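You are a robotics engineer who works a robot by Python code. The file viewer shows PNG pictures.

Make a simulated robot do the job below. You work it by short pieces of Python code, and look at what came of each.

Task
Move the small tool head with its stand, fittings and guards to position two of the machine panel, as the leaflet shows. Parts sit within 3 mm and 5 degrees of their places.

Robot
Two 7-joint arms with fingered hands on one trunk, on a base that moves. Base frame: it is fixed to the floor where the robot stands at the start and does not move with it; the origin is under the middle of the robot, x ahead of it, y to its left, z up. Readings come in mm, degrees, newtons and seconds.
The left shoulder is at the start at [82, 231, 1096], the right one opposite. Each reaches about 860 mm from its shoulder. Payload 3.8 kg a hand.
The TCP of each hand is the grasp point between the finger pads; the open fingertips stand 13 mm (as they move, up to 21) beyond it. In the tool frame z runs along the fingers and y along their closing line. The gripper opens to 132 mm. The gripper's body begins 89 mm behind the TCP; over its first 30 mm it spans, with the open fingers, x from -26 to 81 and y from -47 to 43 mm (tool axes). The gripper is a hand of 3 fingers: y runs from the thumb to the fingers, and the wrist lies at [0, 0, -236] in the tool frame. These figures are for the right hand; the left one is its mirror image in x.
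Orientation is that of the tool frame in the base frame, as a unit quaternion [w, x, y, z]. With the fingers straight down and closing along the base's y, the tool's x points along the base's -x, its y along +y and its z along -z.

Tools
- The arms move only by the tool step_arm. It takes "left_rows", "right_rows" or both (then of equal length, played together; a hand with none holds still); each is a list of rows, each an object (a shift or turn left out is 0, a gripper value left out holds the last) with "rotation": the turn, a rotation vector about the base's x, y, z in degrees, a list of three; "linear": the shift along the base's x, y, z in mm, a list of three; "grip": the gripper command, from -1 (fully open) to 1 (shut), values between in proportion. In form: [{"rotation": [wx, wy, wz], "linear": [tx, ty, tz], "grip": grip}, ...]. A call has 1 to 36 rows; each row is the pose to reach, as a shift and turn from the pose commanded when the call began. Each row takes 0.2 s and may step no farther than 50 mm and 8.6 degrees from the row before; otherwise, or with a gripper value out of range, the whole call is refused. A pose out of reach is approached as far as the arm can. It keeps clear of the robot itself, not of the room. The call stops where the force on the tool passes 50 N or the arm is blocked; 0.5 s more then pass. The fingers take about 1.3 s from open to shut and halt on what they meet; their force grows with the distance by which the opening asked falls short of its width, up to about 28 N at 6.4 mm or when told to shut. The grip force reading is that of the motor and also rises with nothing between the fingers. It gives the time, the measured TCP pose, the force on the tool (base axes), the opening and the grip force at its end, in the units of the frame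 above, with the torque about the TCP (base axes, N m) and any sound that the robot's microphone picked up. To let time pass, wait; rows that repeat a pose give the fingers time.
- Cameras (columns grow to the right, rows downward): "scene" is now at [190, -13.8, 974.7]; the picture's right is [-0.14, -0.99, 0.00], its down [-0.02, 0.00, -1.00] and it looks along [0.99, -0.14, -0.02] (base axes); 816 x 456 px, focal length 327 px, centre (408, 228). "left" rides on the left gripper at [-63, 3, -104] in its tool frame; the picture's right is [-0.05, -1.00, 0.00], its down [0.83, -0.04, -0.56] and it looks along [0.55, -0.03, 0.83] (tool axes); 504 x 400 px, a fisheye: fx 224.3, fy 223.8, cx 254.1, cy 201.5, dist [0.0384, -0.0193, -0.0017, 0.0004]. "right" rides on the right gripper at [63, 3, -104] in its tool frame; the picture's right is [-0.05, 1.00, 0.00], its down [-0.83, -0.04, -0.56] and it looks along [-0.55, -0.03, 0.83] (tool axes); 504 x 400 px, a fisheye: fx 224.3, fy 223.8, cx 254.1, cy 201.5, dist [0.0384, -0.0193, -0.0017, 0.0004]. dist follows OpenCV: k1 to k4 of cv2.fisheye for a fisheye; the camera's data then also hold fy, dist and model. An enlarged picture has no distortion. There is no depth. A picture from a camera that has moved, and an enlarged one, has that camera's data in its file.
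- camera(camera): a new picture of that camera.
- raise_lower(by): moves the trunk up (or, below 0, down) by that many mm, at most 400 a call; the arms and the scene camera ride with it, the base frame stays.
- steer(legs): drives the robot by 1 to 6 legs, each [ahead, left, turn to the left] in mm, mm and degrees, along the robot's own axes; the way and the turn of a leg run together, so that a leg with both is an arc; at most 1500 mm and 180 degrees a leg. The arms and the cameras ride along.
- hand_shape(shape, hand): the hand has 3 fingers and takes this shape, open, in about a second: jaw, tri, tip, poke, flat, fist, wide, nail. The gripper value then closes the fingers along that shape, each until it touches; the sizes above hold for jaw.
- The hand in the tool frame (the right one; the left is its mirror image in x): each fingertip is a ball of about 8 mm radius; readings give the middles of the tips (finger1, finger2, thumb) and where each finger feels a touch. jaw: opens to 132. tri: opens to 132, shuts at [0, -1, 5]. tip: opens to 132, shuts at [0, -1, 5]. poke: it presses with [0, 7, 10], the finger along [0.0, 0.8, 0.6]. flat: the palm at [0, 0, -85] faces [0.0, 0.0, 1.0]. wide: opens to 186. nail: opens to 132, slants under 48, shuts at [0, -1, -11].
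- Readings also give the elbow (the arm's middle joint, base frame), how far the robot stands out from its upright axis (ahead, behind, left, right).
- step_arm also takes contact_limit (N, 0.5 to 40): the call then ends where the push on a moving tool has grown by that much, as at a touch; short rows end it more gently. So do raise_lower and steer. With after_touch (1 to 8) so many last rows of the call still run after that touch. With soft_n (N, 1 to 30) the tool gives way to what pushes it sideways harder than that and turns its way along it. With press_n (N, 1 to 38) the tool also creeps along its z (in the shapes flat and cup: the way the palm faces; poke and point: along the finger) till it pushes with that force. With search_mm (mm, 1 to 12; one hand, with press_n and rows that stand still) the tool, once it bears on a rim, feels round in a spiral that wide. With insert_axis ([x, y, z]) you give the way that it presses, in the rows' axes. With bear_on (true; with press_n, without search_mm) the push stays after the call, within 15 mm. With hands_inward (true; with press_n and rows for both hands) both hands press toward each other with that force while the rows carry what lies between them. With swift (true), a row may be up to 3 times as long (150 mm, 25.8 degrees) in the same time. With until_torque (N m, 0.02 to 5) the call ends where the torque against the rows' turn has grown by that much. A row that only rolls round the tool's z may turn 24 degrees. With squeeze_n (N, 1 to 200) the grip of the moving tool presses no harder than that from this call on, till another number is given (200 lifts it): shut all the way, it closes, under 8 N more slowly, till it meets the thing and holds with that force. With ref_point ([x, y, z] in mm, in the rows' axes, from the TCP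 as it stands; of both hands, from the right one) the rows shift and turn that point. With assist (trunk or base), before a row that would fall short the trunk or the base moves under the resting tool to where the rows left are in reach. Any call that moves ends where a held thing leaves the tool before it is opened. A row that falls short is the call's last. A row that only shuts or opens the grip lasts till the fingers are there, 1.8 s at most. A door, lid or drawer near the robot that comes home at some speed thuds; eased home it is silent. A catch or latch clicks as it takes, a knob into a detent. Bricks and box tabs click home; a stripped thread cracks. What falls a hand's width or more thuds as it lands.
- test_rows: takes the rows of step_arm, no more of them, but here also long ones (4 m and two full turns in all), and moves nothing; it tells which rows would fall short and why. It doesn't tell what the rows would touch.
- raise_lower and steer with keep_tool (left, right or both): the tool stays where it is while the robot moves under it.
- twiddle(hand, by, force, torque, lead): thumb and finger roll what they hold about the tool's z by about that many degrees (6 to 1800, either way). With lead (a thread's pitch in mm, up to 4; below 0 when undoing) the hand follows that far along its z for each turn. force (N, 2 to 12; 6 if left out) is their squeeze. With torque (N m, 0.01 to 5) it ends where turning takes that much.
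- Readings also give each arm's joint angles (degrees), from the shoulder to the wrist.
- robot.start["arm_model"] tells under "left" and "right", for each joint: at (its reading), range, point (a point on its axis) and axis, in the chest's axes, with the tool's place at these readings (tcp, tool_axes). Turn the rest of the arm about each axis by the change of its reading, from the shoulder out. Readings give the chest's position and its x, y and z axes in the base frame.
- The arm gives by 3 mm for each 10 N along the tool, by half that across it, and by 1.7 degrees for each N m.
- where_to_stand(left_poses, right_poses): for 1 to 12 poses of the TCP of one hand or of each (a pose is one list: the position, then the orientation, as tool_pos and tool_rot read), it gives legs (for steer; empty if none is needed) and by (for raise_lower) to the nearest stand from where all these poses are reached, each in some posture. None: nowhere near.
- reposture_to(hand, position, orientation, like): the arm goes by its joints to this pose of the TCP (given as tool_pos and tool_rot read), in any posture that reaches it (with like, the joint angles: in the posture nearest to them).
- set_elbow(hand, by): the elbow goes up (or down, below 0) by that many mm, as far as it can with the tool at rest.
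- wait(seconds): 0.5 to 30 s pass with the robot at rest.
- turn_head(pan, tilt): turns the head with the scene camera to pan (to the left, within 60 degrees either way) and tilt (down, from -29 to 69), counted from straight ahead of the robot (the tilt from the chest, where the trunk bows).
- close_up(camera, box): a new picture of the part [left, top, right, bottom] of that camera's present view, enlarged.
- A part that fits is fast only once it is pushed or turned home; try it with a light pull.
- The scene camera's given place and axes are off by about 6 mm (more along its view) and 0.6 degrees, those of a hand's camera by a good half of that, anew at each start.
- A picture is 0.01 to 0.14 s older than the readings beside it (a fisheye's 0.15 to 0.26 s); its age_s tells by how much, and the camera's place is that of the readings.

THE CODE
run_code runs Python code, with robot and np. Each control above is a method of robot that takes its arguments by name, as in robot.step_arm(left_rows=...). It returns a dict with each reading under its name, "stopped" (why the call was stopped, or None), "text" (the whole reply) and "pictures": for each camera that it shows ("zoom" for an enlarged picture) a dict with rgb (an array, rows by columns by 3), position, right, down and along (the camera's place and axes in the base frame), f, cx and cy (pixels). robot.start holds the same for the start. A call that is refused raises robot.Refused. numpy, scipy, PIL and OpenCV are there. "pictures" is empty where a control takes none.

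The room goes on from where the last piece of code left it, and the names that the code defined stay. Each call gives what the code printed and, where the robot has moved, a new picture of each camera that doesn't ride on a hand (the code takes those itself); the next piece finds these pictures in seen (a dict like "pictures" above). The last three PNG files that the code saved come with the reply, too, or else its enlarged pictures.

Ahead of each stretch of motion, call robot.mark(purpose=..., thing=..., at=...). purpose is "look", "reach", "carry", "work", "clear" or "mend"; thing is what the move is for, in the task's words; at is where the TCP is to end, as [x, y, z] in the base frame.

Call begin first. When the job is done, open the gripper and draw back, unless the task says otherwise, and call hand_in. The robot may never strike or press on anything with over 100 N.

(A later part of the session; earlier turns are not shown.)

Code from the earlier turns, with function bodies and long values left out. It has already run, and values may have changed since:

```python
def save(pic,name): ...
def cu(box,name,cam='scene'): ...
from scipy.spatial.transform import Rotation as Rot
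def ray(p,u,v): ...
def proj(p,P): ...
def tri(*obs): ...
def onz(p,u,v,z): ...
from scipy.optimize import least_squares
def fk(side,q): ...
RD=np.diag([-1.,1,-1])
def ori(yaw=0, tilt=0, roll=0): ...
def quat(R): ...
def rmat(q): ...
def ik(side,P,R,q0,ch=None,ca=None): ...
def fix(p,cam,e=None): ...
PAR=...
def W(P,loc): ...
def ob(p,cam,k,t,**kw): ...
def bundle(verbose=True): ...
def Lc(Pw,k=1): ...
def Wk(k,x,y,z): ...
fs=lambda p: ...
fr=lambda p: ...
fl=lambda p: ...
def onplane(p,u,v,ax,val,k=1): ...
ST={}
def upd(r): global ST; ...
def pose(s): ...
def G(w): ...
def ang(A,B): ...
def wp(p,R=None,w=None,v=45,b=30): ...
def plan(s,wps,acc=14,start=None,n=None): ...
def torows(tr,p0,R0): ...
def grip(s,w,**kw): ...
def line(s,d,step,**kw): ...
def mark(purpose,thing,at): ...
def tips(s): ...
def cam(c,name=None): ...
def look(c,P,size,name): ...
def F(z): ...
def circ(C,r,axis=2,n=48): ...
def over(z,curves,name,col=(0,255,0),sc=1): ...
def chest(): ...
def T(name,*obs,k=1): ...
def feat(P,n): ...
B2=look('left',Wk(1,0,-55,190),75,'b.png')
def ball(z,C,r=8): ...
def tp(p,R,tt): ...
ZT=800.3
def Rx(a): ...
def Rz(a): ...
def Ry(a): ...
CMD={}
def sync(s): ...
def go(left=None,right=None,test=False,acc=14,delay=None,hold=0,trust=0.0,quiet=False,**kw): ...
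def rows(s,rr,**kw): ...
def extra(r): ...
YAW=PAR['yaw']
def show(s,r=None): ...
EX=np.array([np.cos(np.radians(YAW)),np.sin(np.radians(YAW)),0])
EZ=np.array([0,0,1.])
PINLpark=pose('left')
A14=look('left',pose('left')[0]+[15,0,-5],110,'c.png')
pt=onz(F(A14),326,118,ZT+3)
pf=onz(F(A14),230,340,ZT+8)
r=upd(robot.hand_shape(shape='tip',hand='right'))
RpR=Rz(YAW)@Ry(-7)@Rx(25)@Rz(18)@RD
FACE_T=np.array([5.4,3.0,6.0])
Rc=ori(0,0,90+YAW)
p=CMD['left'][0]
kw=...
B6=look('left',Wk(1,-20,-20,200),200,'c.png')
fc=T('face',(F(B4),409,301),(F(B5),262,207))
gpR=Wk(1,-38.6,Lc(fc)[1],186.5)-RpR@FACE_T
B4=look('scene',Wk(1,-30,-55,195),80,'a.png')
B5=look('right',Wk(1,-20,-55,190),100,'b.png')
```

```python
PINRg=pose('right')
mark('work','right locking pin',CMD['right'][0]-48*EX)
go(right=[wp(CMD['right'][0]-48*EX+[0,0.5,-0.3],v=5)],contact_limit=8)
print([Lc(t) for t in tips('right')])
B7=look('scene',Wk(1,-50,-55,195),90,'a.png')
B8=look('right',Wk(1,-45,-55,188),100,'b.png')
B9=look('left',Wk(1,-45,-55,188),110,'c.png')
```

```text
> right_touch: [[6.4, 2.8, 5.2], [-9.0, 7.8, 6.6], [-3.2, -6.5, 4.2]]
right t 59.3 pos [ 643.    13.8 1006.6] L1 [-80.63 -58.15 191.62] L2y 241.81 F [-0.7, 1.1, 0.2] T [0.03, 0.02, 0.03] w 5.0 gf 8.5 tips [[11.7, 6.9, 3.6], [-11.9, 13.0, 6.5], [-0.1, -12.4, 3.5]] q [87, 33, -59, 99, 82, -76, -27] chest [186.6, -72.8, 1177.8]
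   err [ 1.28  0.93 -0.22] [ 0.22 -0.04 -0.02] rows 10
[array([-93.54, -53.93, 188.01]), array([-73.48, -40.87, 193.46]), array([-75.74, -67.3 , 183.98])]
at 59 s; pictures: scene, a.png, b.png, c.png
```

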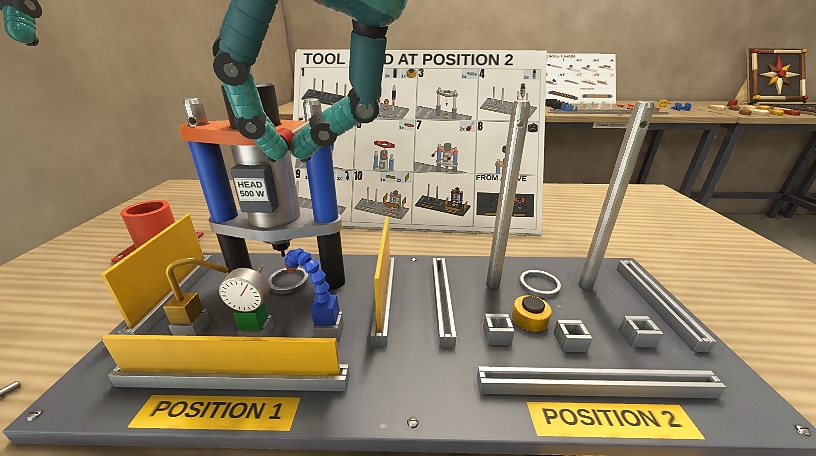

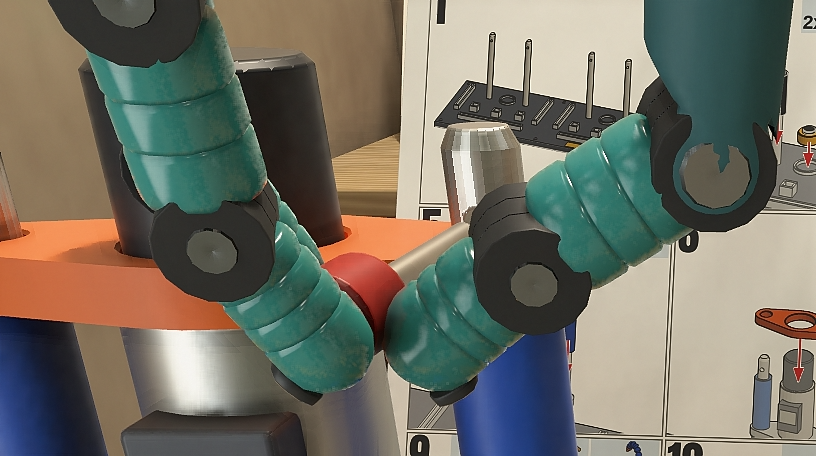

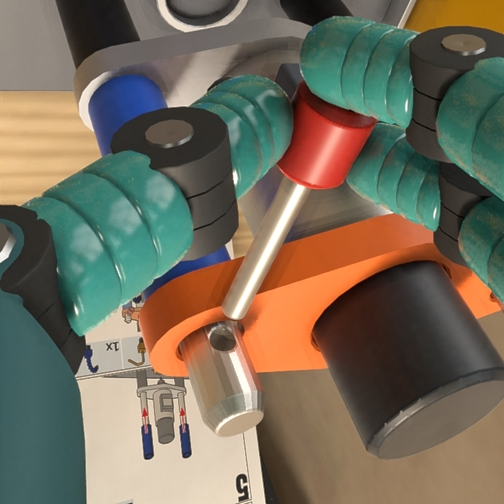

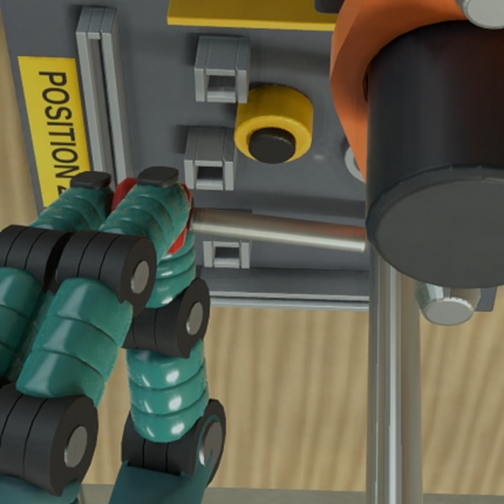

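```python
tipP=T('tip',(F(B8),234,313),(F(B9),368,240))
rearP=T('rear',(F(B8),301,180),(F(B9),186,219))
ax=(tipP-rearP)/np.linalg.norm(tipP-rearP);facP=tipP-64*ax;print('yaw',np.degrees(np.arctan2(ax[1],ax[0]))-YAW,'pitch',np.degrees(np.arcsin(ax[2])),Lc(facP))
p,R=pose('right');PINR=dict(tip=R.T@(tipP-p),face=R.T@(facP-p));print(PINR)
nrm=np.cross([0,0,1],ax);nrm/=np.linalg.norm(nrm)
Rk=Rot.from_rotvec(np.radians(np.degrees(np.arcsin(ax[2]))+4)*nrm).as_matrix()@Rot.from_rotvec(np.radians(-22)*ax).as_matrix()@R
hcT=R.T@(facP+10*ax-p)
tgt=np.array([560,-450,ZT+8])-Rk@hcT;print(tgt,[ (tgt+Rk@np.array(t))[2]-ZT for t in ST['right_fingertips']],Rk[:,2])
mark('carry','right locking pin',tgt)
kw=dict(right=[wp(p-25*EX+[0,-10,3],v=15,b=15),wp((590,-330,960),v=42,b=80),wp(tgt+[0,0,70],Rk,v=35,b=30),wp(tgt+[0,0,11],v=20)])
go(**kw,test=True);go(**kw)
B10=look('right',pose('right')[0]+[15,0,-5],110,'b.png')
r=line('right',[0,0,-14],1.5,contact_limit=2.5)
PINRpark=pose('right')
B11=look('right',pose('right')[0]+[15,0,-5],110,'c.png')
```

```text
tip [-19.71 -55.08 189.99] [0.3, 0.3]
rear [-64.6  -51.88 188.7 ] [0.5, 0.5]
yaw -4.080934579080786 pitch 1.6508016713200004 [-83.52 -50.53 188.15]
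{'tip': array([-56.99, -19.61,   9.54]), 'face': array([1.42, 6.32, 6.04])}
[ 553.48 -455.04  814.63] [np.float64(11.043944893894718), np.float64(8.833075825136802), np.float64(10.033466192895617)] [-0.01  0.07 -1.  ]
19 rows: every row is in reach
right fingertips at the last pose, as now bent (base frame): [[541.0, -452.0, 822.0], [562.0, -438.0, 821.0], [559.0, -467.0, 821.0]]
  > right_touch: [[5.2, 3.5, 5.0], [-8.1, 8.1, 7.2], [-3.3, -6.3, 4.8]]
right t 63.4 pos [ 554.3 -453.8  825.4] L1 [-161.42 -527.18   10.42] L2y -227.22 F [0.5, -0.6, -0.3] T [-0.01, 0.01, 0.03] w 5.1 gf 11.6 tips [[12.7, 5.7, 5.1], [-11.9, 13.0, 6.5], [0.2, -11.8, 4.3]] q [42, 87, -54, 114, 84, -68, -71] chest [185.0, -73.7, 1178.7]
   err [ 0.82  1.24 -0.23] [-0.06  0.31 -0.11] rows 19
  > right_touch: [[6.5, 3.8, 4.8], [-9.8, 7.4, 6.1], [-2.0, -6.6, 4.9]]
  > stopped in row 10 (right hand): the force on the tool changed by as much as was asked; the commanded pose now lies on the row's line, as far along as the tool got
  STOPPED
right t 65.9 pos [ 555.5 -454.7  815.2] L1 [-160.21 -528.06    0.22] L2y -228.10 F [0.0, 0.4, -0.1] T [-0.02, 0.02, 0.0] w 4.5 gf 12.2 tips [[12.7, 5.7, 5.1], [-11.9, 13.0, 6.5], [0.2, -11.8, 4.3]] q [44, 87, -56, 113, 84, -67, -71] chest [184.9, -73.6, 1178.8]
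at 66 s; pictures: scene, b.png, c.png
```

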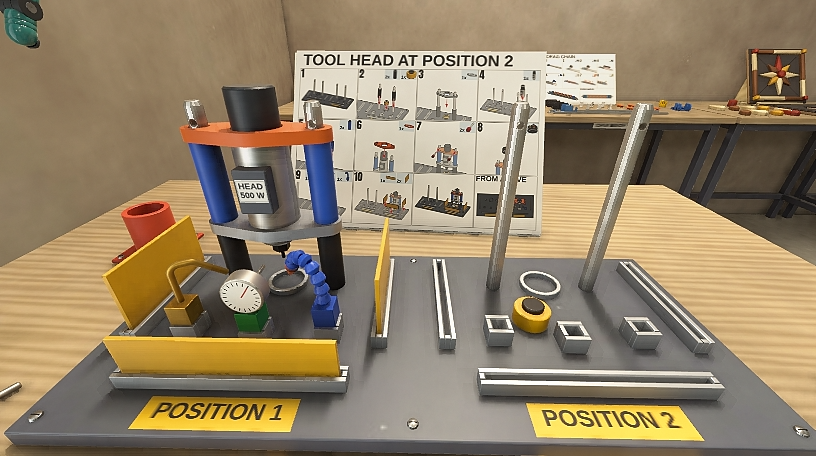

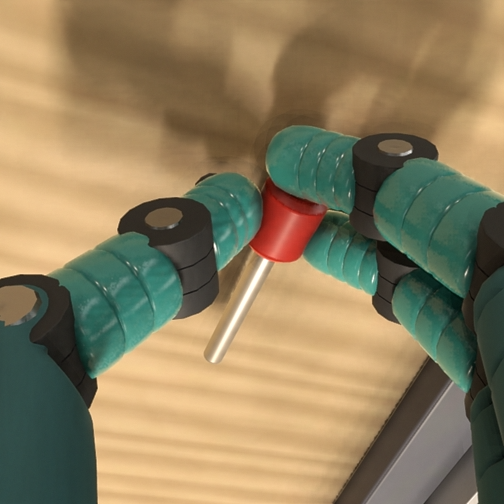

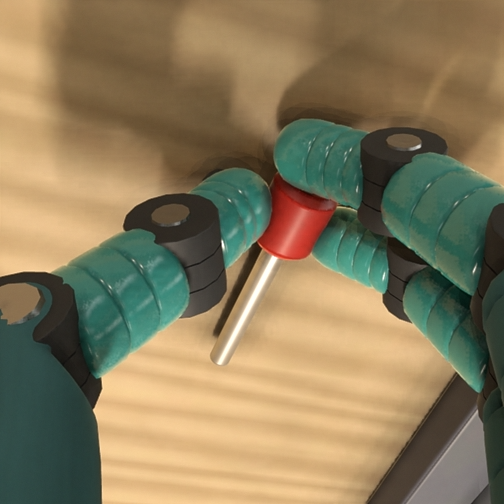

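```python
mark('clear','right locking pin',PINRpark[0]+[0,0,70])
rows('right',[dict(grip=G(14),linear=[0,0,0.5]),dict(grip=G(27),linear=[0,0,1.5])]+[dict(linear=[0,0,1.5])])
B12=look('right',pose('right')[0]+[15,0,-5],110,'c.png')
r=upd(robot.hand_shape(shape='jaw',hand='left'));extra(r)
YAW=PAR['yaw'];Rc=ori(0,0,90+YAW)
mark('reach','orange top plate',Wk(1,0,0,186))
p=CMD['right'][0]
go(left=[wp(Wk(1,0,60,275),Rc,84,b=50,v=25),wp(Wk(1,0,0,260),w=80,b=20,v=25),wp(Wk(1,0,0,212),v=20)],right=[wp(p+[0,0,70],v=25,b=35),wp((590,-380,1000),ori(15,10,0))],hold=1)
A15=look('left',Wk(1,0,0,184),150,'a.png')
A16=look('scene',Wk(1,0,0,195),110,'b.png')
```

```text
right t 67.5 pos [ 555.1 -453.3  815.9] L1 [-160.63 -526.66    0.92] L2y -226.71 F [0.2, 0.3, -0.1] T [0.01, -0.04, -0.01] w 28.6 gf 0.0 tips [[12.1, 21.4, 5.6], [-12.6, 22.9, 5.5], [0.1, -23.1, 3.7]] q [44, 87, -56, 113, 84, -67, -71] chest [185.0, -73.6, 1178.8]
left t 71.3 pos [ 724.7   71.3 1025.2] L1 [  0.09   0.72 210.22] L2y 300.68 F [0.1, 0.2, -0.6] T [0.0, 0.01, 0.05] w 79.9 gf 0.0 tips [[-11.9, 48.5, 4.8], [12.7, 47.9, 4.7], [-0.1, -49.2, 3.8]] q [117, 49, -105, 80, -61, 76, 45] chest [183.5, -72.9, 1177.7]
   err [ 0.11  0.72 -1.78] [-0.08  0.24 -0.49] rows 13
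right t 71.3 pos [ 590.1 -380.1  999.5] L1 [-126.87 -452.88  184.52] L2y -152.93 F [-0.4, 0.1, -0.2] T [0.05, -0.01, 0.01] w 28.1 gf 0.1 tips [[12.1, 21.4, 5.6], [-12.6, 22.9, 5.5], [0.1, -23.1, 3.7]] q [62, 90, -44, 126, 92, -83, -52] chest [183.5, -72.9, 1177.7]
   err [ 0.1 -0.1 -0.5] [ 0.37 -0.49  0.03] rows 13
at 71 s; pictures: scene, c.png, a.png, b.png
```

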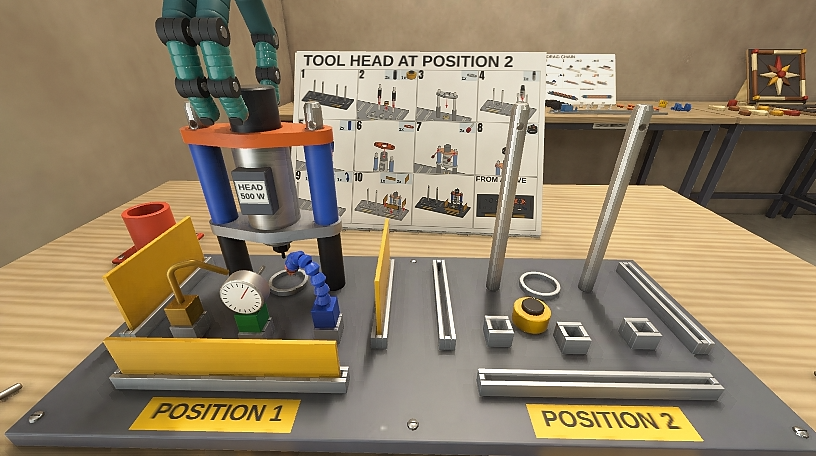

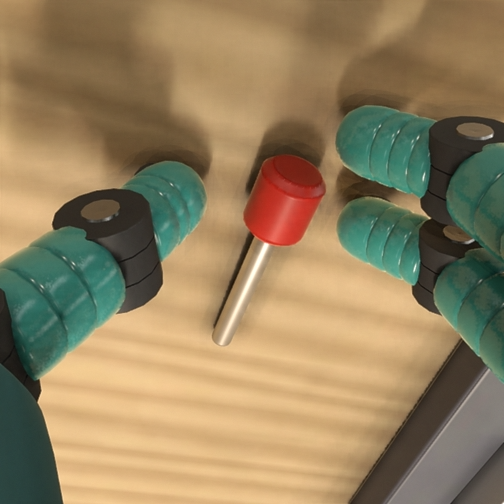

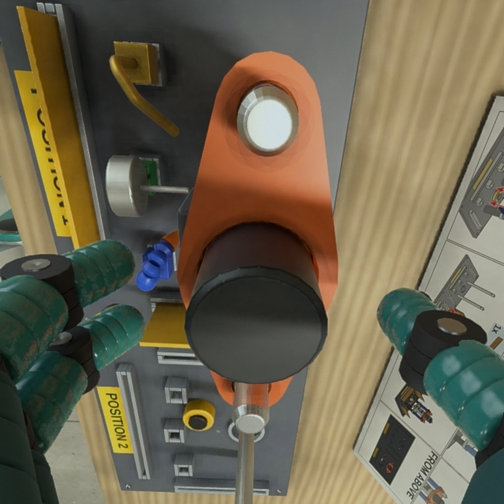

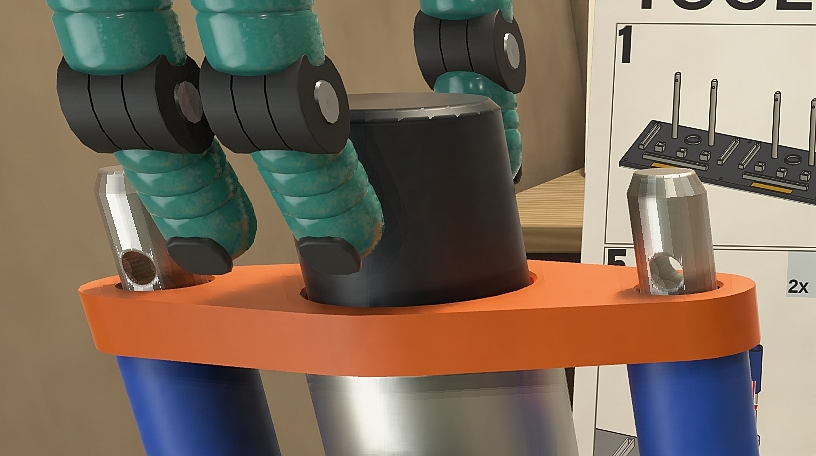

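```python
ob(A15,'left',1,'top',L=(267,126),R=(252,423)); ob(A16,'scene',1,'top',R=(662,171)); ob(A16,'scene',1,'hole',L=(138,268),R=(665,270))
print('far edge',onplane(F(A15),338,270,2,183.7),'end',onplane(F(A15),270,52,2,183.7),'neck top',onplane(F(A16),420,107,0,-20.5), 'plate front',onplane(F(A16),375,318,0,-31),onplane(F(A16),378,377,0,-31))
go(left=[wp(Wk(1,0,0,186),Rc,v=12)],hold=1)
grip('left',0,squeeze_n=20)
ORg=pose('left');ORL=Lc(ORg[0])
print([Lc(t) for t in tips('left')])
A17=look('left',Wk(1,0,0,184),150,'a.png')
A18=look('scene',Wk(1,0,0,190),110,'b.png')
```

```text
far edge [ 31.07   4.7  183.7 ] end [  0.34  69.72 183.7 ] neck top [-20.5  -16.35 220.61] plate front [-31.    -4.14 183.64] [-31.    -2.1  172.13]
left t 72.4 pos [ 726.1   69.4 1001.1] L1 [  1.52  -1.15 186.12] L2y 298.80 F [0.1, -0.3, 0.1] T [0.01, 0.03, 0.0] w 79.9 gf 0.0 tips [[-11.9, 48.5, 4.8], [12.7, 47.9, 4.7], [-0.1, -49.2, 3.8]] q [115, 48, -106, 81, -63, 73, 46] chest [183.7, -72.9, 1177.7]
   err [ 1.51 -1.18  0.12] [-0.16  0.33 -0.33] rows 5
  > left_touch: [[-9.4, 30.4, 4.9], [11.5, 30.1, 5.1], [1.2, -30.5, 5.0]]
left t 74.1 pos [ 726.1   69.5 1000.8] L1 [  1.52  -1.05 185.82] L2y 298.90 F [-1.6, 0.2, 0.2] T [0.0, 0.0, -0.02] w 54.1 gf 19.9 tips [[-11.6, 35.2, 5.8], [11.6, 36.2, 4.6], [-0.1, -35.6, 3.7]] q [115, 48, -106, 81, -63, 73, 46] chest [183.7, -72.9, 1177.6]
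[array([-33.64,  10.73, 180.18]), array([-34.77, -12.46, 181.45]), array([ 37.1 ,  -1.17, 181.92])]
at 74 s; pictures: scene, a.png, b.png
```

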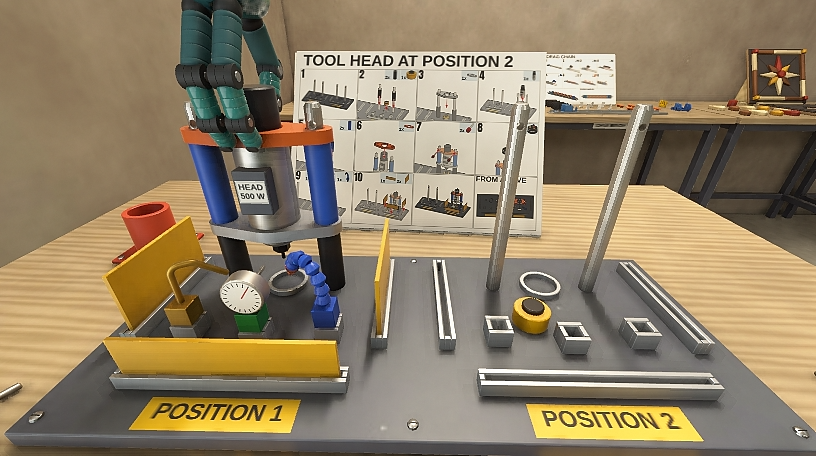

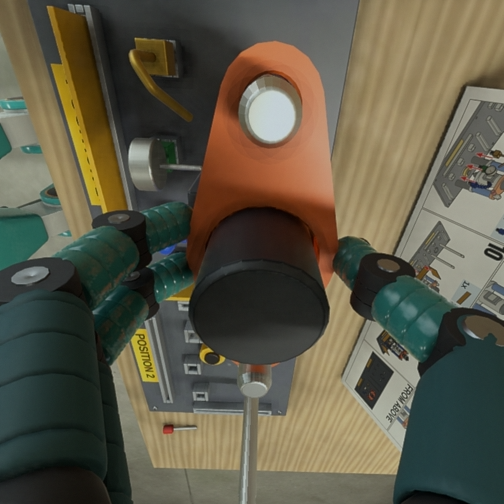

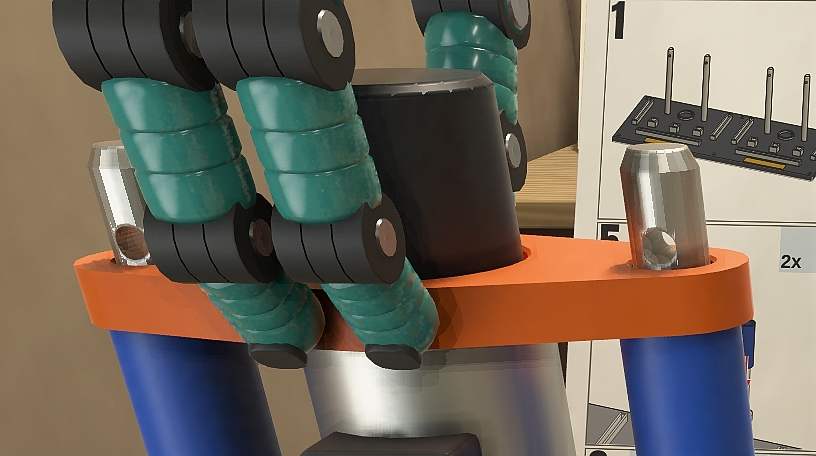

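```python
mark('carry','orange top plate',(700,320,815))
go(left=[wp(CMD['left'][0]+[-0.5,0.5,62],v=5)],contact_limit=10)
A19=look('left',pose('left')[0],150,'a.png')
A20=look('scene',Wk(1,0,0,225),110,'b.png')
```

```text
> left_touch: [[-10.2, 29.2, 4.5], [11.0, 30.1, 5.4], [0.9, -29.4, 4.1]]
left t 77.1 pos [ 724.1   71.4 1062.7] L1 [ -0.51   0.81 247.72] L2y 300.77 F [-0.7, 0.2, -2.0] T [-0.03, 0.01, 0.0] w 54.0 gf 19.9 tips [[-11.6, 35.2, 5.8], [11.6, 36.2, 4.6], [-0.1, -35.6, 3.7]] q [121, 50, -105, 79, -59, 79, 44] chest [185.9, -73.4, 1178.9]
   err [ 0.01  0.32 -0.28] [-0.16  0.33 -0.33] rows 13
at 77 s; pictures: scene, a.png, b.png
```

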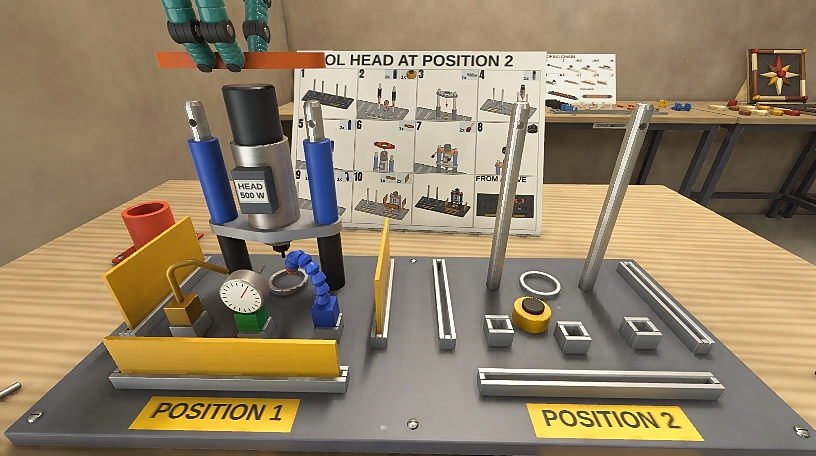

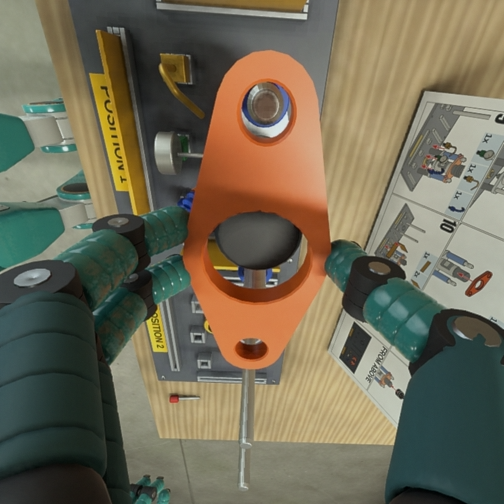

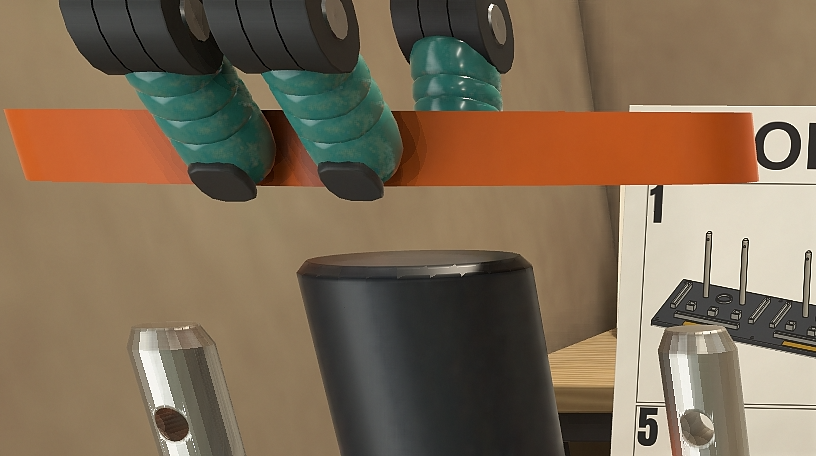

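```python
p,R=pose('left');zt=p[2]-2.1
hl=onz(F(A19),266.5,111,zt);hr=onz(F(A19),250.5,350,zt);print('holes rel',hl-p,hr-p,np.linalg.norm(hl-hr),'dia',np.linalg.norm(onz(F(A19),236,111,zt)-onz(F(A19),297,111,zt)),np.linalg.norm(onz(F(A19),205,255,zt)-onz(F(A19),310,255,zt)))
r=upd(robot.hand_shape(shape='jaw',hand='right'));extra(r)
RbR=ori(90+YAW,10,0)
gB=Wk(1,-1.5,-55,158)-4.5*RbR[:,2]
kw=dict(left=[wp((712,230,1068),b=70),wp((700,320,960),b=70),wp((700,320,824))],right=[wp(gB+[-10,-110,100],ori(70,10,0),60,b=70),wp(gB+[0,0,85],RbR,44,b=25,v=30),wp(gB+[0,0,40],v=20)])
go(**kw,test=True);go(**kw)
r=line('left',[0,0,-13],1.5,contact_limit=2.5)
ORpark=pose('left')
B13=look('right',Wk(1,0,-55,180),130,'b.png')
A21=look('left',pose('left')[0],150,'a.png')
```

```text
holes rel [ 1.39 54.04 -2.1 ] [ -1.21 -57.98  -2.1 ] 112.04553180095098 dia 19.130170331905845 43.82394740324687
  > left_touch: [[-9.4, 29.4, 4.5], [11.8, 29.8, 5.2], [0.4, -29.7, 4.8]]
16 rows: every row is in reach
left fingertips at the last pose, as now bent (base frame): [[666.0, 332.0, 818.0], [664.0, 308.0, 819.0], [737.0, 319.0, 819.0]]
right fingertips at the last pose, as now bent (base frame): [[648.0, 5.0, 1009.0], [649.0, 29.0, 1014.0], [795.0, 14.0, 1013.0]]
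  > left_touch: [[-9.2, 29.3, 5.1], [11.0, 30.5, 5.0], [0.9, -29.7, 4.1]]
left t 81.7 pos [699.9 318.2 824.4] L1 [-28.87 247.17   9.42] L2y 547.12 F [0.0, -0.8, -0.8] T [0.03, -0.05, 0.0] w 53.9 gf 20.2 tips [[-11.6, 35.2, 5.8], [11.6, 35.0, 5.5], [-0.1, -35.6, 3.7]] q [94, 68, -114, 79, -70, 54, 20] chest [185.2, -73.8, 1177.4]
   err [-0.1 -1.8  0.4] [-0.16  0.33 -0.33] rows 16
right t 81.7 pos [ 720.4   15.6 1017.1] L1 [ -3.27 -55.04 202.12] L2y 244.91 F [-0.1, -0.3, 0.9] T [-0.01, 0.04, 0.02] w 44.1 gf 0.1 tips [[12.0, 29.3, 4.9], [-12.5, 30.4, 5.6], [0.0, -31.5, 3.6]] q [98, 18, -59, 60, 87, -92, -118] chest [185.2, -73.8, 1177.4]
   err [-1.75  0.77 -0.32] [ 0.47  0.   -0.01] rows 16
  > left_touch: [[-10.2, 30.7, 6.0], [10.5, 30.2, 4.0], [1.2, -29.7, 4.0]]
  > stopped in row 9 (left hand): the force on the tool changed by as much as was asked; the commanded pose now lies on the row's line, as far along as the tool got
  STOPPED
left t 83.9 pos [700.4 320.  813.9] L1 [-28.4  248.98  -1.08] L2y 548.93 F [-0.2, -0.9, 0.4] T [0.01, 0.06, 0.01] w 53.9 gf 20.2 tips [[-11.6, 35.2, 5.8], [11.6, 35.0, 5.5], [-0.1, -35.6, 3.7]] q [92, 67, -114, 78, -70, 54, 20] chest [185.0, -74.0, 1177.4]
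at 84 s; pictures: scene, b.png, a.png
```

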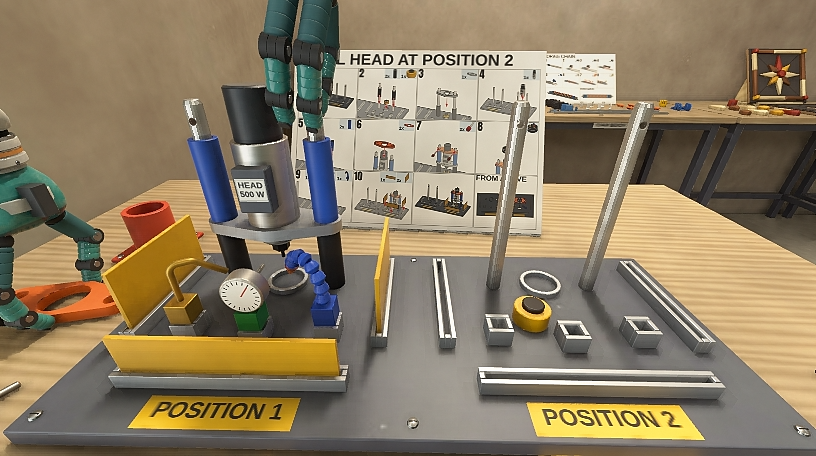

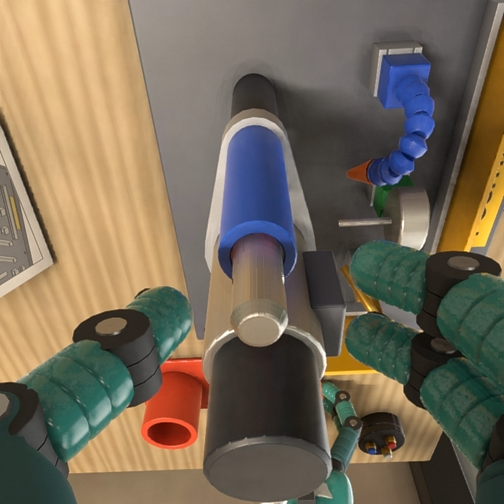

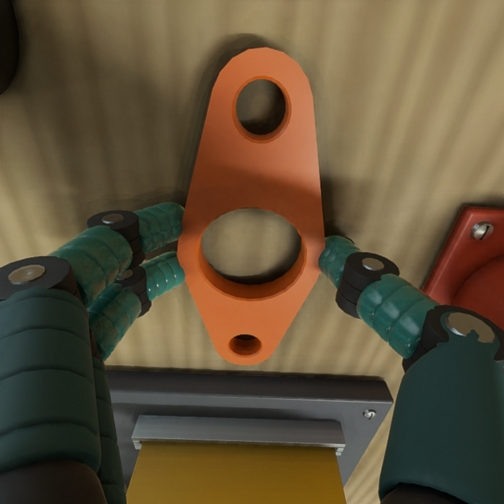

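```python
ob(B13,'right',1,'top',R=(259,329)); ob(B13,'right',1,'sockR',FR=(421,43),BR=(374,44))
mark('clear','orange top plate',ORpark[0]+[0,0,80])
rows('left',[dict(grip=G(68),linear=[0,0,0.5]),dict(grip=G(78),linear=[0,0,1.5]),dict(linear=[0,0,1.5])])
A22=look('left',pose('left')[0],150,'a.png')
mark('reach','right blue sleeve',gB)
p=CMD['left'][0]
go(left=[wp(p+[0,0,70],v=30,b=35),wp((715,260,1070),w=44)],right=[wp(gB+[0.7,0,0],v=12)],hold=1)
grip('right',0,squeeze_n=15)
BRg=pose('right');print([Lc(t) for t in tips('right')])
B14=look('right',Wk(1,0,-55,160),130,'b.png')
B15=look('scene',Wk(1,0,-55,160),130,'c.png')
```

```text
left t 85.5 pos [700.5 320.1 815.6] L1 [-28.3  249.08   0.62] L2y 549.03 F [-0.8, -0.1, -0.2] T [-0.01, 0.02, -0.01] w 76.7 gf 0.1 tips [[-11.6, 47.3, 5.4], [11.9, 46.5, 5.2], [-0.2, -46.8, 3.5]] q [93, 67, -114, 78, -70, 54, 20] chest [185.0, -73.9, 1177.4]
left t 88.0 pos [ 714.5  259.6 1071. ] L1 [-13.28 188.82 256.02] L2y 488.78 F [0.6, 0.7, -0.5] T [0.0, -0.01, 0.03] w 44.0 gf 0.0 tips [[-11.7, 28.5, 5.3], [11.8, 29.6, 4.8], [-0.2, -29.8, 3.8]] q [118, 72, -107, 81, -63, 84, 25] chest [185.4, -73.9, 1177.1]
   err [-0.5 -0.4  1. ] [ 0.   -0.    0.08] rows 11
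right t 88.0 pos [722.4  14.2 977.4] L1 [ -1.24 -56.41 162.42] L2y 243.55 F [0.2, 0.1, 0.4] T [0.04, 0.04, 0.0] w 44.0 gf 0.1 tips [[12.0, 29.3, 4.9], [-12.5, 30.4, 5.6], [0.0, -31.5, 3.6]] q [95, 17, -60, 60, 84, -89, -118] chest [185.4, -73.9, 1177.1]
   err [-0.45 -0.63 -0.02] [ 0.47  0.   -0.01] rows 11
  > right_touch: [-, [-7.3, 5.2, 5.3], [-0.2, -15.1, 5.7]]
right t 89.7 pos [722.2  14.4 977.6] L1 [ -1.45 -56.21 162.62] L2y 243.74 F [0.0, 0.7, 0.4] T [0.0, -0.01, 0.0] w 18.3 gf 6.6 tips [[11.4, 17.8, 4.5], [-11.5, 11.2, 5.7], [0.2, -23.1, 4.8]] q [95, 17, -60, 60, 84, -89, -118] chest [185.4, -74.0, 1177.1]
[array([-19.25, -66.6 , 156.12]), array([-12.65, -43.86, 159.1 ]), array([ 21.65, -55.54, 157.86])]
at 90 s; pictures: scene, a.png, b.png, c.png
```

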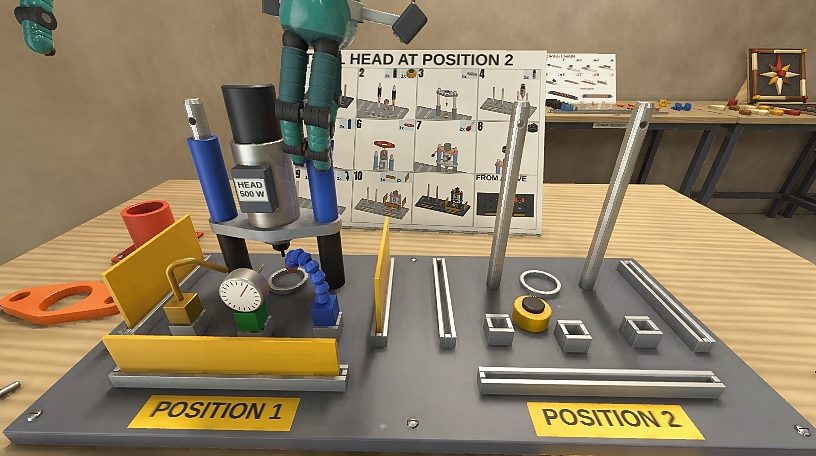

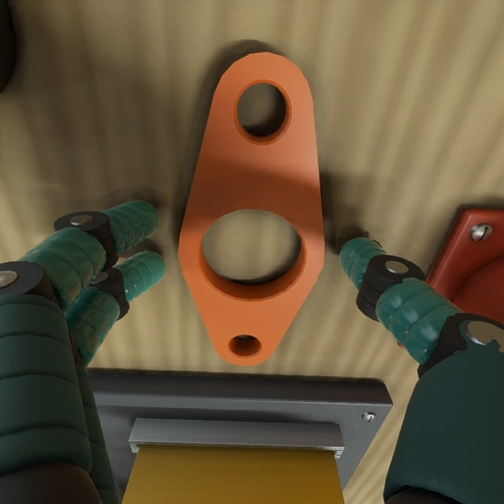

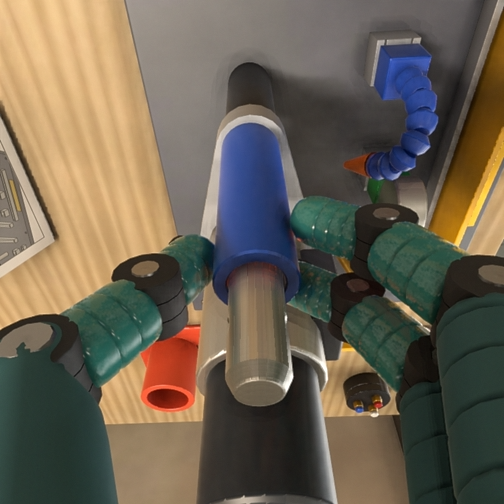

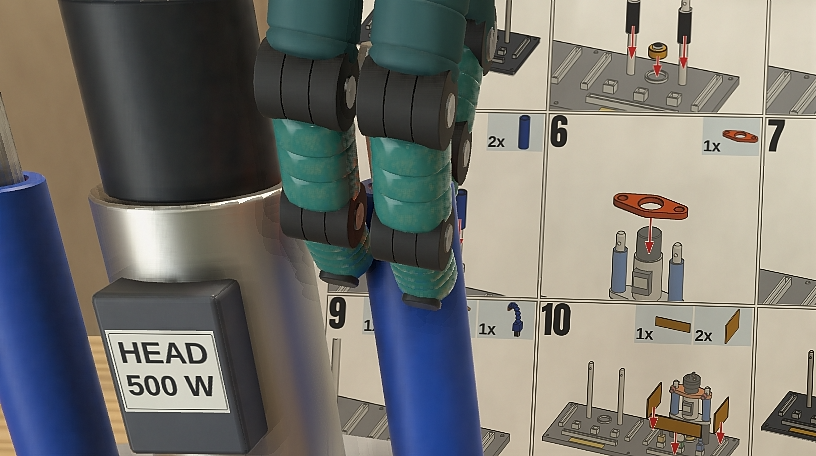

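```python
r=upd(robot.wait(seconds=0.6));extra(r);show('right');print([Lc(t) for t in tips('right')])
B14=look('right',Wk(1,0,-55,165),70,'b.png')
over(B14,[ball(B14,c) for c in tips('right')]+[circ(Wk(1,0,-55,171.5),12.7),circ(Wk(1,0,-55,207),5.5)],'b.png',sc=1.5)
```

```text
> right_touch: [[8.2, 10.5, 4.9], [-8.1, 5.3, 4.5], [-0.2, -14.1, 4.3]]
right t 90.3 pos [722.3  14.2 977.3] L1 [ -1.34 -56.41 162.32] L2y 243.54 F [-0.1, -0.6, 0.4] T [0.01, -0.01, -0.02] w 18.9 gf 10.2 tips [[12.2, 14.7, 4.6], [-11.7, 10.7, 5.0], [-0.3, -21.3, 3.7]] q [94, 17, -60, 60, 84, -89, -118] chest [185.4, -74.0, 1177.1]
[array([-16.05, -67.57, 155.58]), array([-12.04, -43.99, 159.53]), array([ 19.96, -55.44, 158.73])]
at 90 s; pictures: scene, b.png
```

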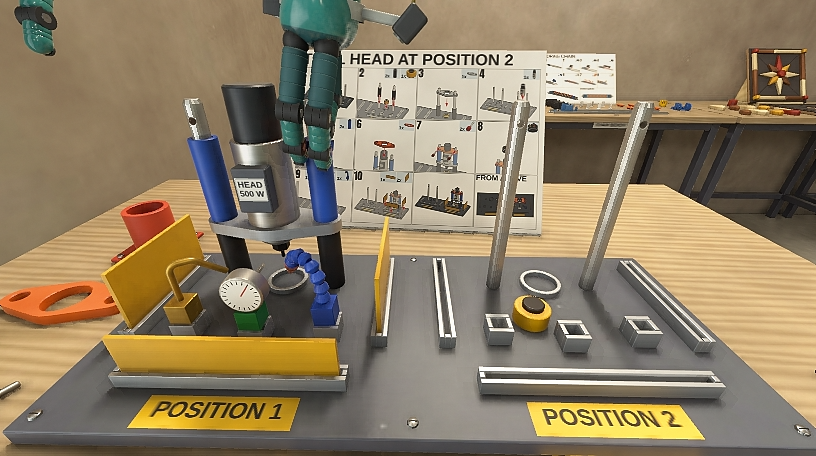

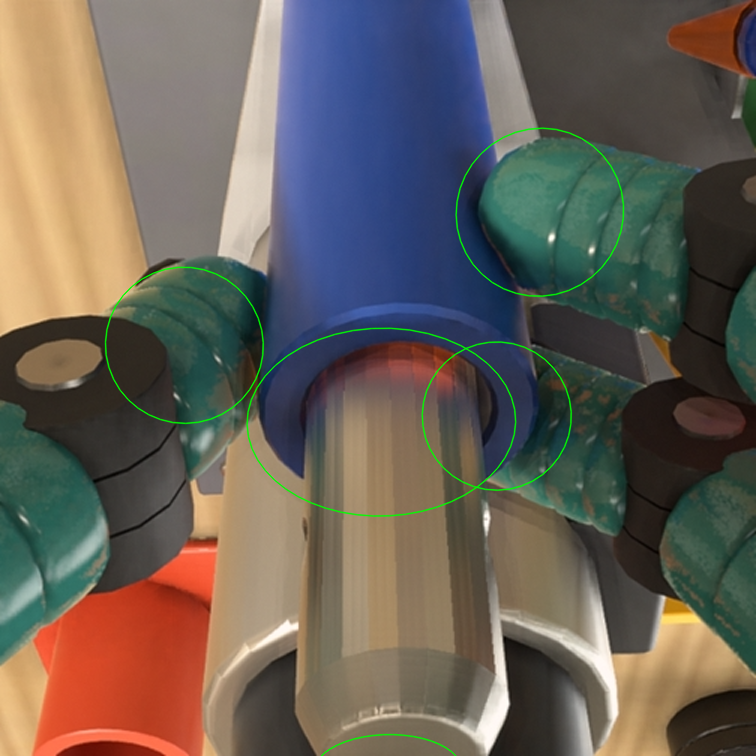

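```python
bundle()
mark('carry','right blue sleeve',(640,-520,875))
kw=dict(right=[wp(CMD['right'][0]+[0,0,40],v=8,b=0),wp(CMD['right'][0]+[0,0,132],v=14)])
go(**kw,test=True);go(**kw)
B16=look('right',pose('right')[0]+[0,0,-35],130,'b.png')
B17=look('scene',Wk(1,0,-55,240),130,'c.png')
B18=look('left',Wk(1,0,-55,240),150,'a.png')
```

```text
{'x0': (722.6, 0.23), 'y0': (-80.08, 0.19), 'z0': (814.59, 0.39), 'yaw': (-0.92, 0.03), 'D': (300.02, 0.12), 'fx0': (-141.96, 0.22), 'fx1': (-127.7, 0.24), 'fl': (96.32, 0.14), 'hr': (13.55, 0.18), 'sx0': (-95.37, 0.21), 'sx1': (36.53, 0.27), 'sy': (118.24, 0.12), 'sw': (7.56, 0.1), 'ax': (-79.32, 0.19), 'ay': (68.26, 0.09), 'bx': (-86.62, 0.23), 'hs': (11.33, 0.05), 'hk': (17.61, 0.18), 'lx0': (-174.81, 0.22), 'lx1': (-148.91, 0.19), 'ly': (60.11, 0.08), 'cy': (55.03, 0.06), 'hc': (206.76, 0.17), 'hh': (188.2, 0.19), 'scx': (-167.53, 0.27), 'scx2': (51.32, 0.35), 'scy': (286.97, 0.28), 'hg': (5.53, 0.5), 'white_x': (-6.48, 0.4), 'white_y': (12.29, 0.22), 'white_z': (242.57, 0.23), 'red_x': (-6.56, 0.44), 'red_y': (-12.02, 0.21), 'red_z': (242.53, 0.22), 'blue_x': (14.11, 0.43), 'blue_y': (0.26, 0.29), 'blue_z': (242.4, 0.27)}
{'scene': array([ 0.28, -3.23,  6.3 , -0.03,  0.1 , -0.24]), 'left': array([-0.58, -1.22,  4.12,  0.11,  0.5 , -0.43]), 'right': array([-3.02,  0.36,  0.04, -0.47, -0.1 ,  0.05])}
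rms 1.1228944188963768
right [ 484. -194. 1191.] (2, 'railL', 'FR') [ 2.51 -0.71]
right [ 484. -194. 1191.] (1, 'label', 'BR') [-2.45 -0.92]
left [ 353.   96. 1434.] (2, 'label', 'FR') [-5.33 -0.45]
scene [ 401.  -73. 1058.] (1, 'front', 'FR') [-3.71 -0.79]
right [ 288. -121. 1089.] (2, 'sockR', 'FL') [-2.26 -1.29]
right [ 288. -121. 1089.] (0, 'screw', 'FM') [0.85 2.75]
left [ 724.  137. 1194.] (1, 'top', 'L') [-0.43  4.94]
left [ 724.  137. 1194.] (1, 'pt', 'white') [0.55 4.65]
left [ 761.  198. 1129.] (1, 'top', 'L') [-0.06 -3.78]
left [ 747.  130. 1142.] (1, 'railL', 'BR') [2.56 1.52]
left [ 747.  130. 1142.] (1, 'railL', 'BL') [3.06 0.07]
right [ 617.  -55. 1108.] (1, 'top', 'R') [ 1.48 -2.14]
right [ 617.  -55. 1108.] (1, 'ring', 'M') [1.78 3.03]
left [ 699.  314. 1181.] (2, 'label', 'FR') [ 2.93 -0.39]
left [ 725.  135. 1130.] (1, 'top', 'R') [-3.38 -1.07]
right [ 716.  -65. 1106.] (1, 'sockR', 'BR') [4.13 3.69]
13 rows: every row is in reach
right fingertips at the last pose, as now bent (base frame): [[706.0, 5.0, 1103.0], [710.0, 28.0, 1107.0], [742.0, 16.0, 1106.0]]
  > right_touch: [[8.4, 9.2, 5.3], [-8.0, 6.0, 4.8], [0.5, -14.0, 4.0]]
right t 93.4 pos [ 721.1   15.7 1109. ] L1 [ -3.03 -54.27 294.41] L2y 245.75 F [-0.5, -1.2, -0.7] T [-0.01, -0.01, -0.01] w 17.3 gf 9.7 tips [[11.5, 13.4, 4.5], [-11.7, 10.7, 5.0], [-0.3, -21.3, 3.7]] q [108, 17, -56, 51, 91, -99, -120] chest [185.1, -73.9, 1177.3]
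   err [-1.75  0.87 -0.42] [ 0.47  0.   -0.01] rows 13
at 93 s; pictures: scene, b.png, c.png, a.png
```

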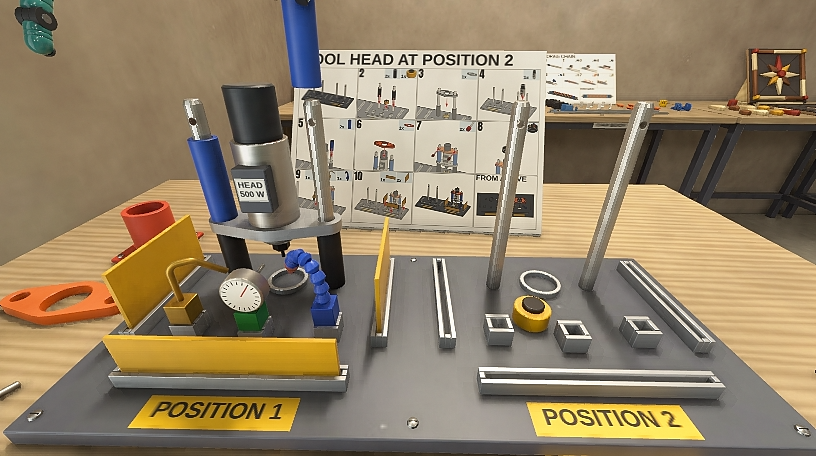

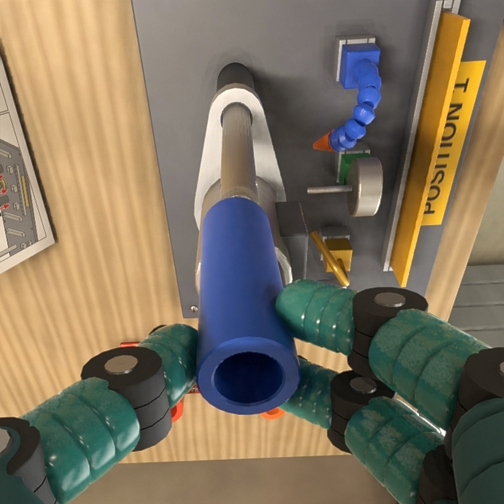

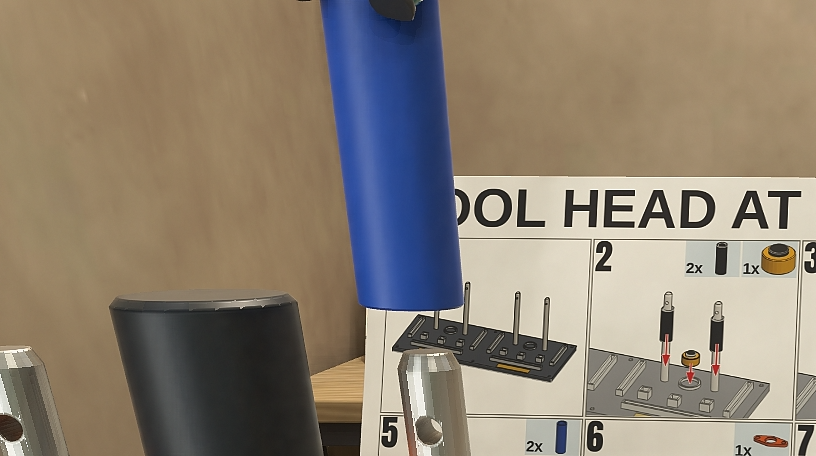

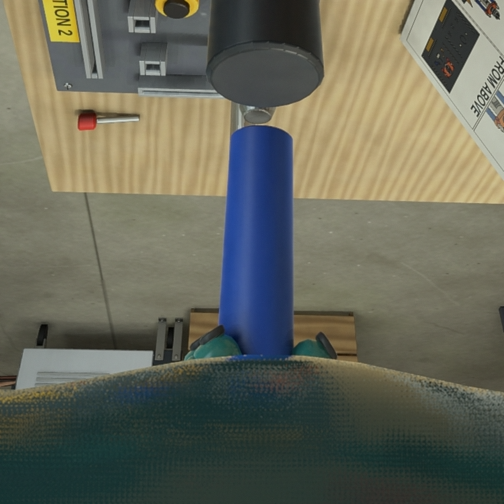

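```python
def cylfit(obs,c0,r=None,vertical=False):
    rays=[ray(F(z),u,v) for z,pts in obs for u,v in pts];c0=np.array(c0,float)
    def f(x):
        a=np.array([x[2],x[3],1.]);a/=np.linalg.norm(a);c=c0+[x[0],x[1],0];res=[]
        for o,d in rays:
            n=np.cross(a,d);n/=np.linalg.norm(n);res.append(abs((c-o)@n)-x[4])
        if r: res.append((x[4]-r)*5)
        k=300 if vertical else 0.5
        return res+[x[2]*k,x[3]*k]
    s=least_squares(f,[0,0,0,0,r or 12]);x=s.x;a=np.array([x[2],x[3],1.]);a/=np.linalg.norm(a)
    print('cyl centre',c0+[x[0],x[1],0],'lean deg',np.degrees(x[2:4]),'r %.2f'%x[4],'res',np.round(s.fun[:len(rays)],1))
    return c0+[x[0],x[1],0],a
p,R=pose('right')
c,a=cylfit([(B17,[(321,10),(359,300),(439,10),(463,300)]),(B18,[(231,140),(220,310),(292,140),(293,320)]),(B16,[(203,230),(197,370),(268,220),(283,290)])],p+[0,0,-75])
print(c-p, onplane(F(B17),411,309,0,-14))
def align(a,b):
    v=np.cross(a,b);n=np.linalg.norm(v)
    return np.eye(3) if n<1e-9 else Rot.from_rotvec(v/n*np.arctan2(n,a@b)).as_matrix()
botT=R.T@(c-p)
Rk=Rz(-50)@align(a,EZ)@R
BRspot=np.array([660,-520,ZT]);tgt=BRspot-Rk@botT
kw=dict(right=[wp(p+[-50,-70,12],b=50),wp((650,-330,1110),Rz(-30)@R,b=90),wp(tgt+[0,0,110],Rk,b=60),wp(tgt+[0,0,10],v=30)],left=[wp(Wk(1,-1.5,55,260),Rc,44,b=30,v=25),wp(Wk(1,-1.5,55,205),v=20)],delay={'left':5})
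go(**kw,test=True);go(**kw)
r=line('right',[0,0,-14],1.5,contact_limit=2.5)
BRpark=pose('right')
B19=look('right',pose('right')[0]+[0,0,-35],130,'b.png')
A23=look('left',Wk(1,0,55,180),130,'a.png')
```

```text
cyl centre [ 725.8    17.67 1034.  ] lean deg [-1.88 -1.9 ] r 12.70 res [ 0.2  0.   0.3 -0.  -0.9 -1.   0.7  1.  -1.1 -0.8  0.8  0.9]
[  4.7    1.97 -75.  ] [-14.   -56.51 218.05]
19 rows: every row is in reach
left fingertips at the last pose, as now bent (base frame): [[695.0, 137.0, 1015.0], [694.0, 113.0, 1015.0], [756.0, 124.0, 1016.0]]
right fingertips at the last pose, as now bent (base frame): [[640.0, -514.0, 879.0], [660.0, -501.0, 883.0], [671.0, -533.0, 881.0]]
  > right_touch: [[8.3, 8.6, 4.9], [-8.4, 6.2, 5.1], [-0.5, -13.8, 3.8]]
left t 97.6 pos [ 724.7  124.5 1023. ] L1 [ -1.18  54.57 208.41] L2y 354.60 F [0.0, 0.2, 0.0] T [0.02, 0.01, -0.02] w 44.2 gf 0.1 tips [[-12.8, 30.5, 5.1], [11.8, 29.6, 4.8], [0.5, -31.1, 3.9]] q [117, 56, -107, 84, -63, 75, 42] chest [184.7, -73.9, 1177.7]
   err [ 0.31 -0.43  3.41] [-0.   -0.16  0.16] rows 19
right t 97.6 pos [ 656.6 -517.6  885.7] L1 [ -58.97 -588.54   71.11] L2y -288.51 F [0.0, 0.2, -1.0] T [0.02, 0.0, -0.01] w 16.9 gf 10.2 tips [[11.5, 13.4, 4.5], [-11.7, 10.7, 5.0], [-0.4, -19.8, 3.8]] q [51, 85, -51, 91, 95, -71, -112] chest [184.7, -73.9, 1177.7]
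   err [-2.37  0.35  0.26] [ 0.23 -0.31 -0.06] rows 19
  > right_touch: [[8.3, 9.1, 4.6], [-7.7, 6.5, 3.5], [0.1, -13.8, 4.7]]
  > stopped in row 10 (right hand): the force on the tool changed by as much as was asked; the commanded pose now lies on the row's line, as far along as the tool got
  STOPPED
right t 100.2 pos [ 656.7 -517.8  875. ] L1 [ -58.86 -588.73   60.41] L2y -288.71 F [0.3, -0.2, 0.7] T [0.0, 0.03, 0.02] w 17.0 gf 12.1 tips [[11.5, 13.4, 4.5], [-11.7, 10.7, 5.0], [-0.4, -19.8, 3.8]] q [51, 84, -51, 91, 94, -71, -112] chest [184.7, -73.9, 1177.6]
at 100 s; pictures: scene, b.png, a.png
```

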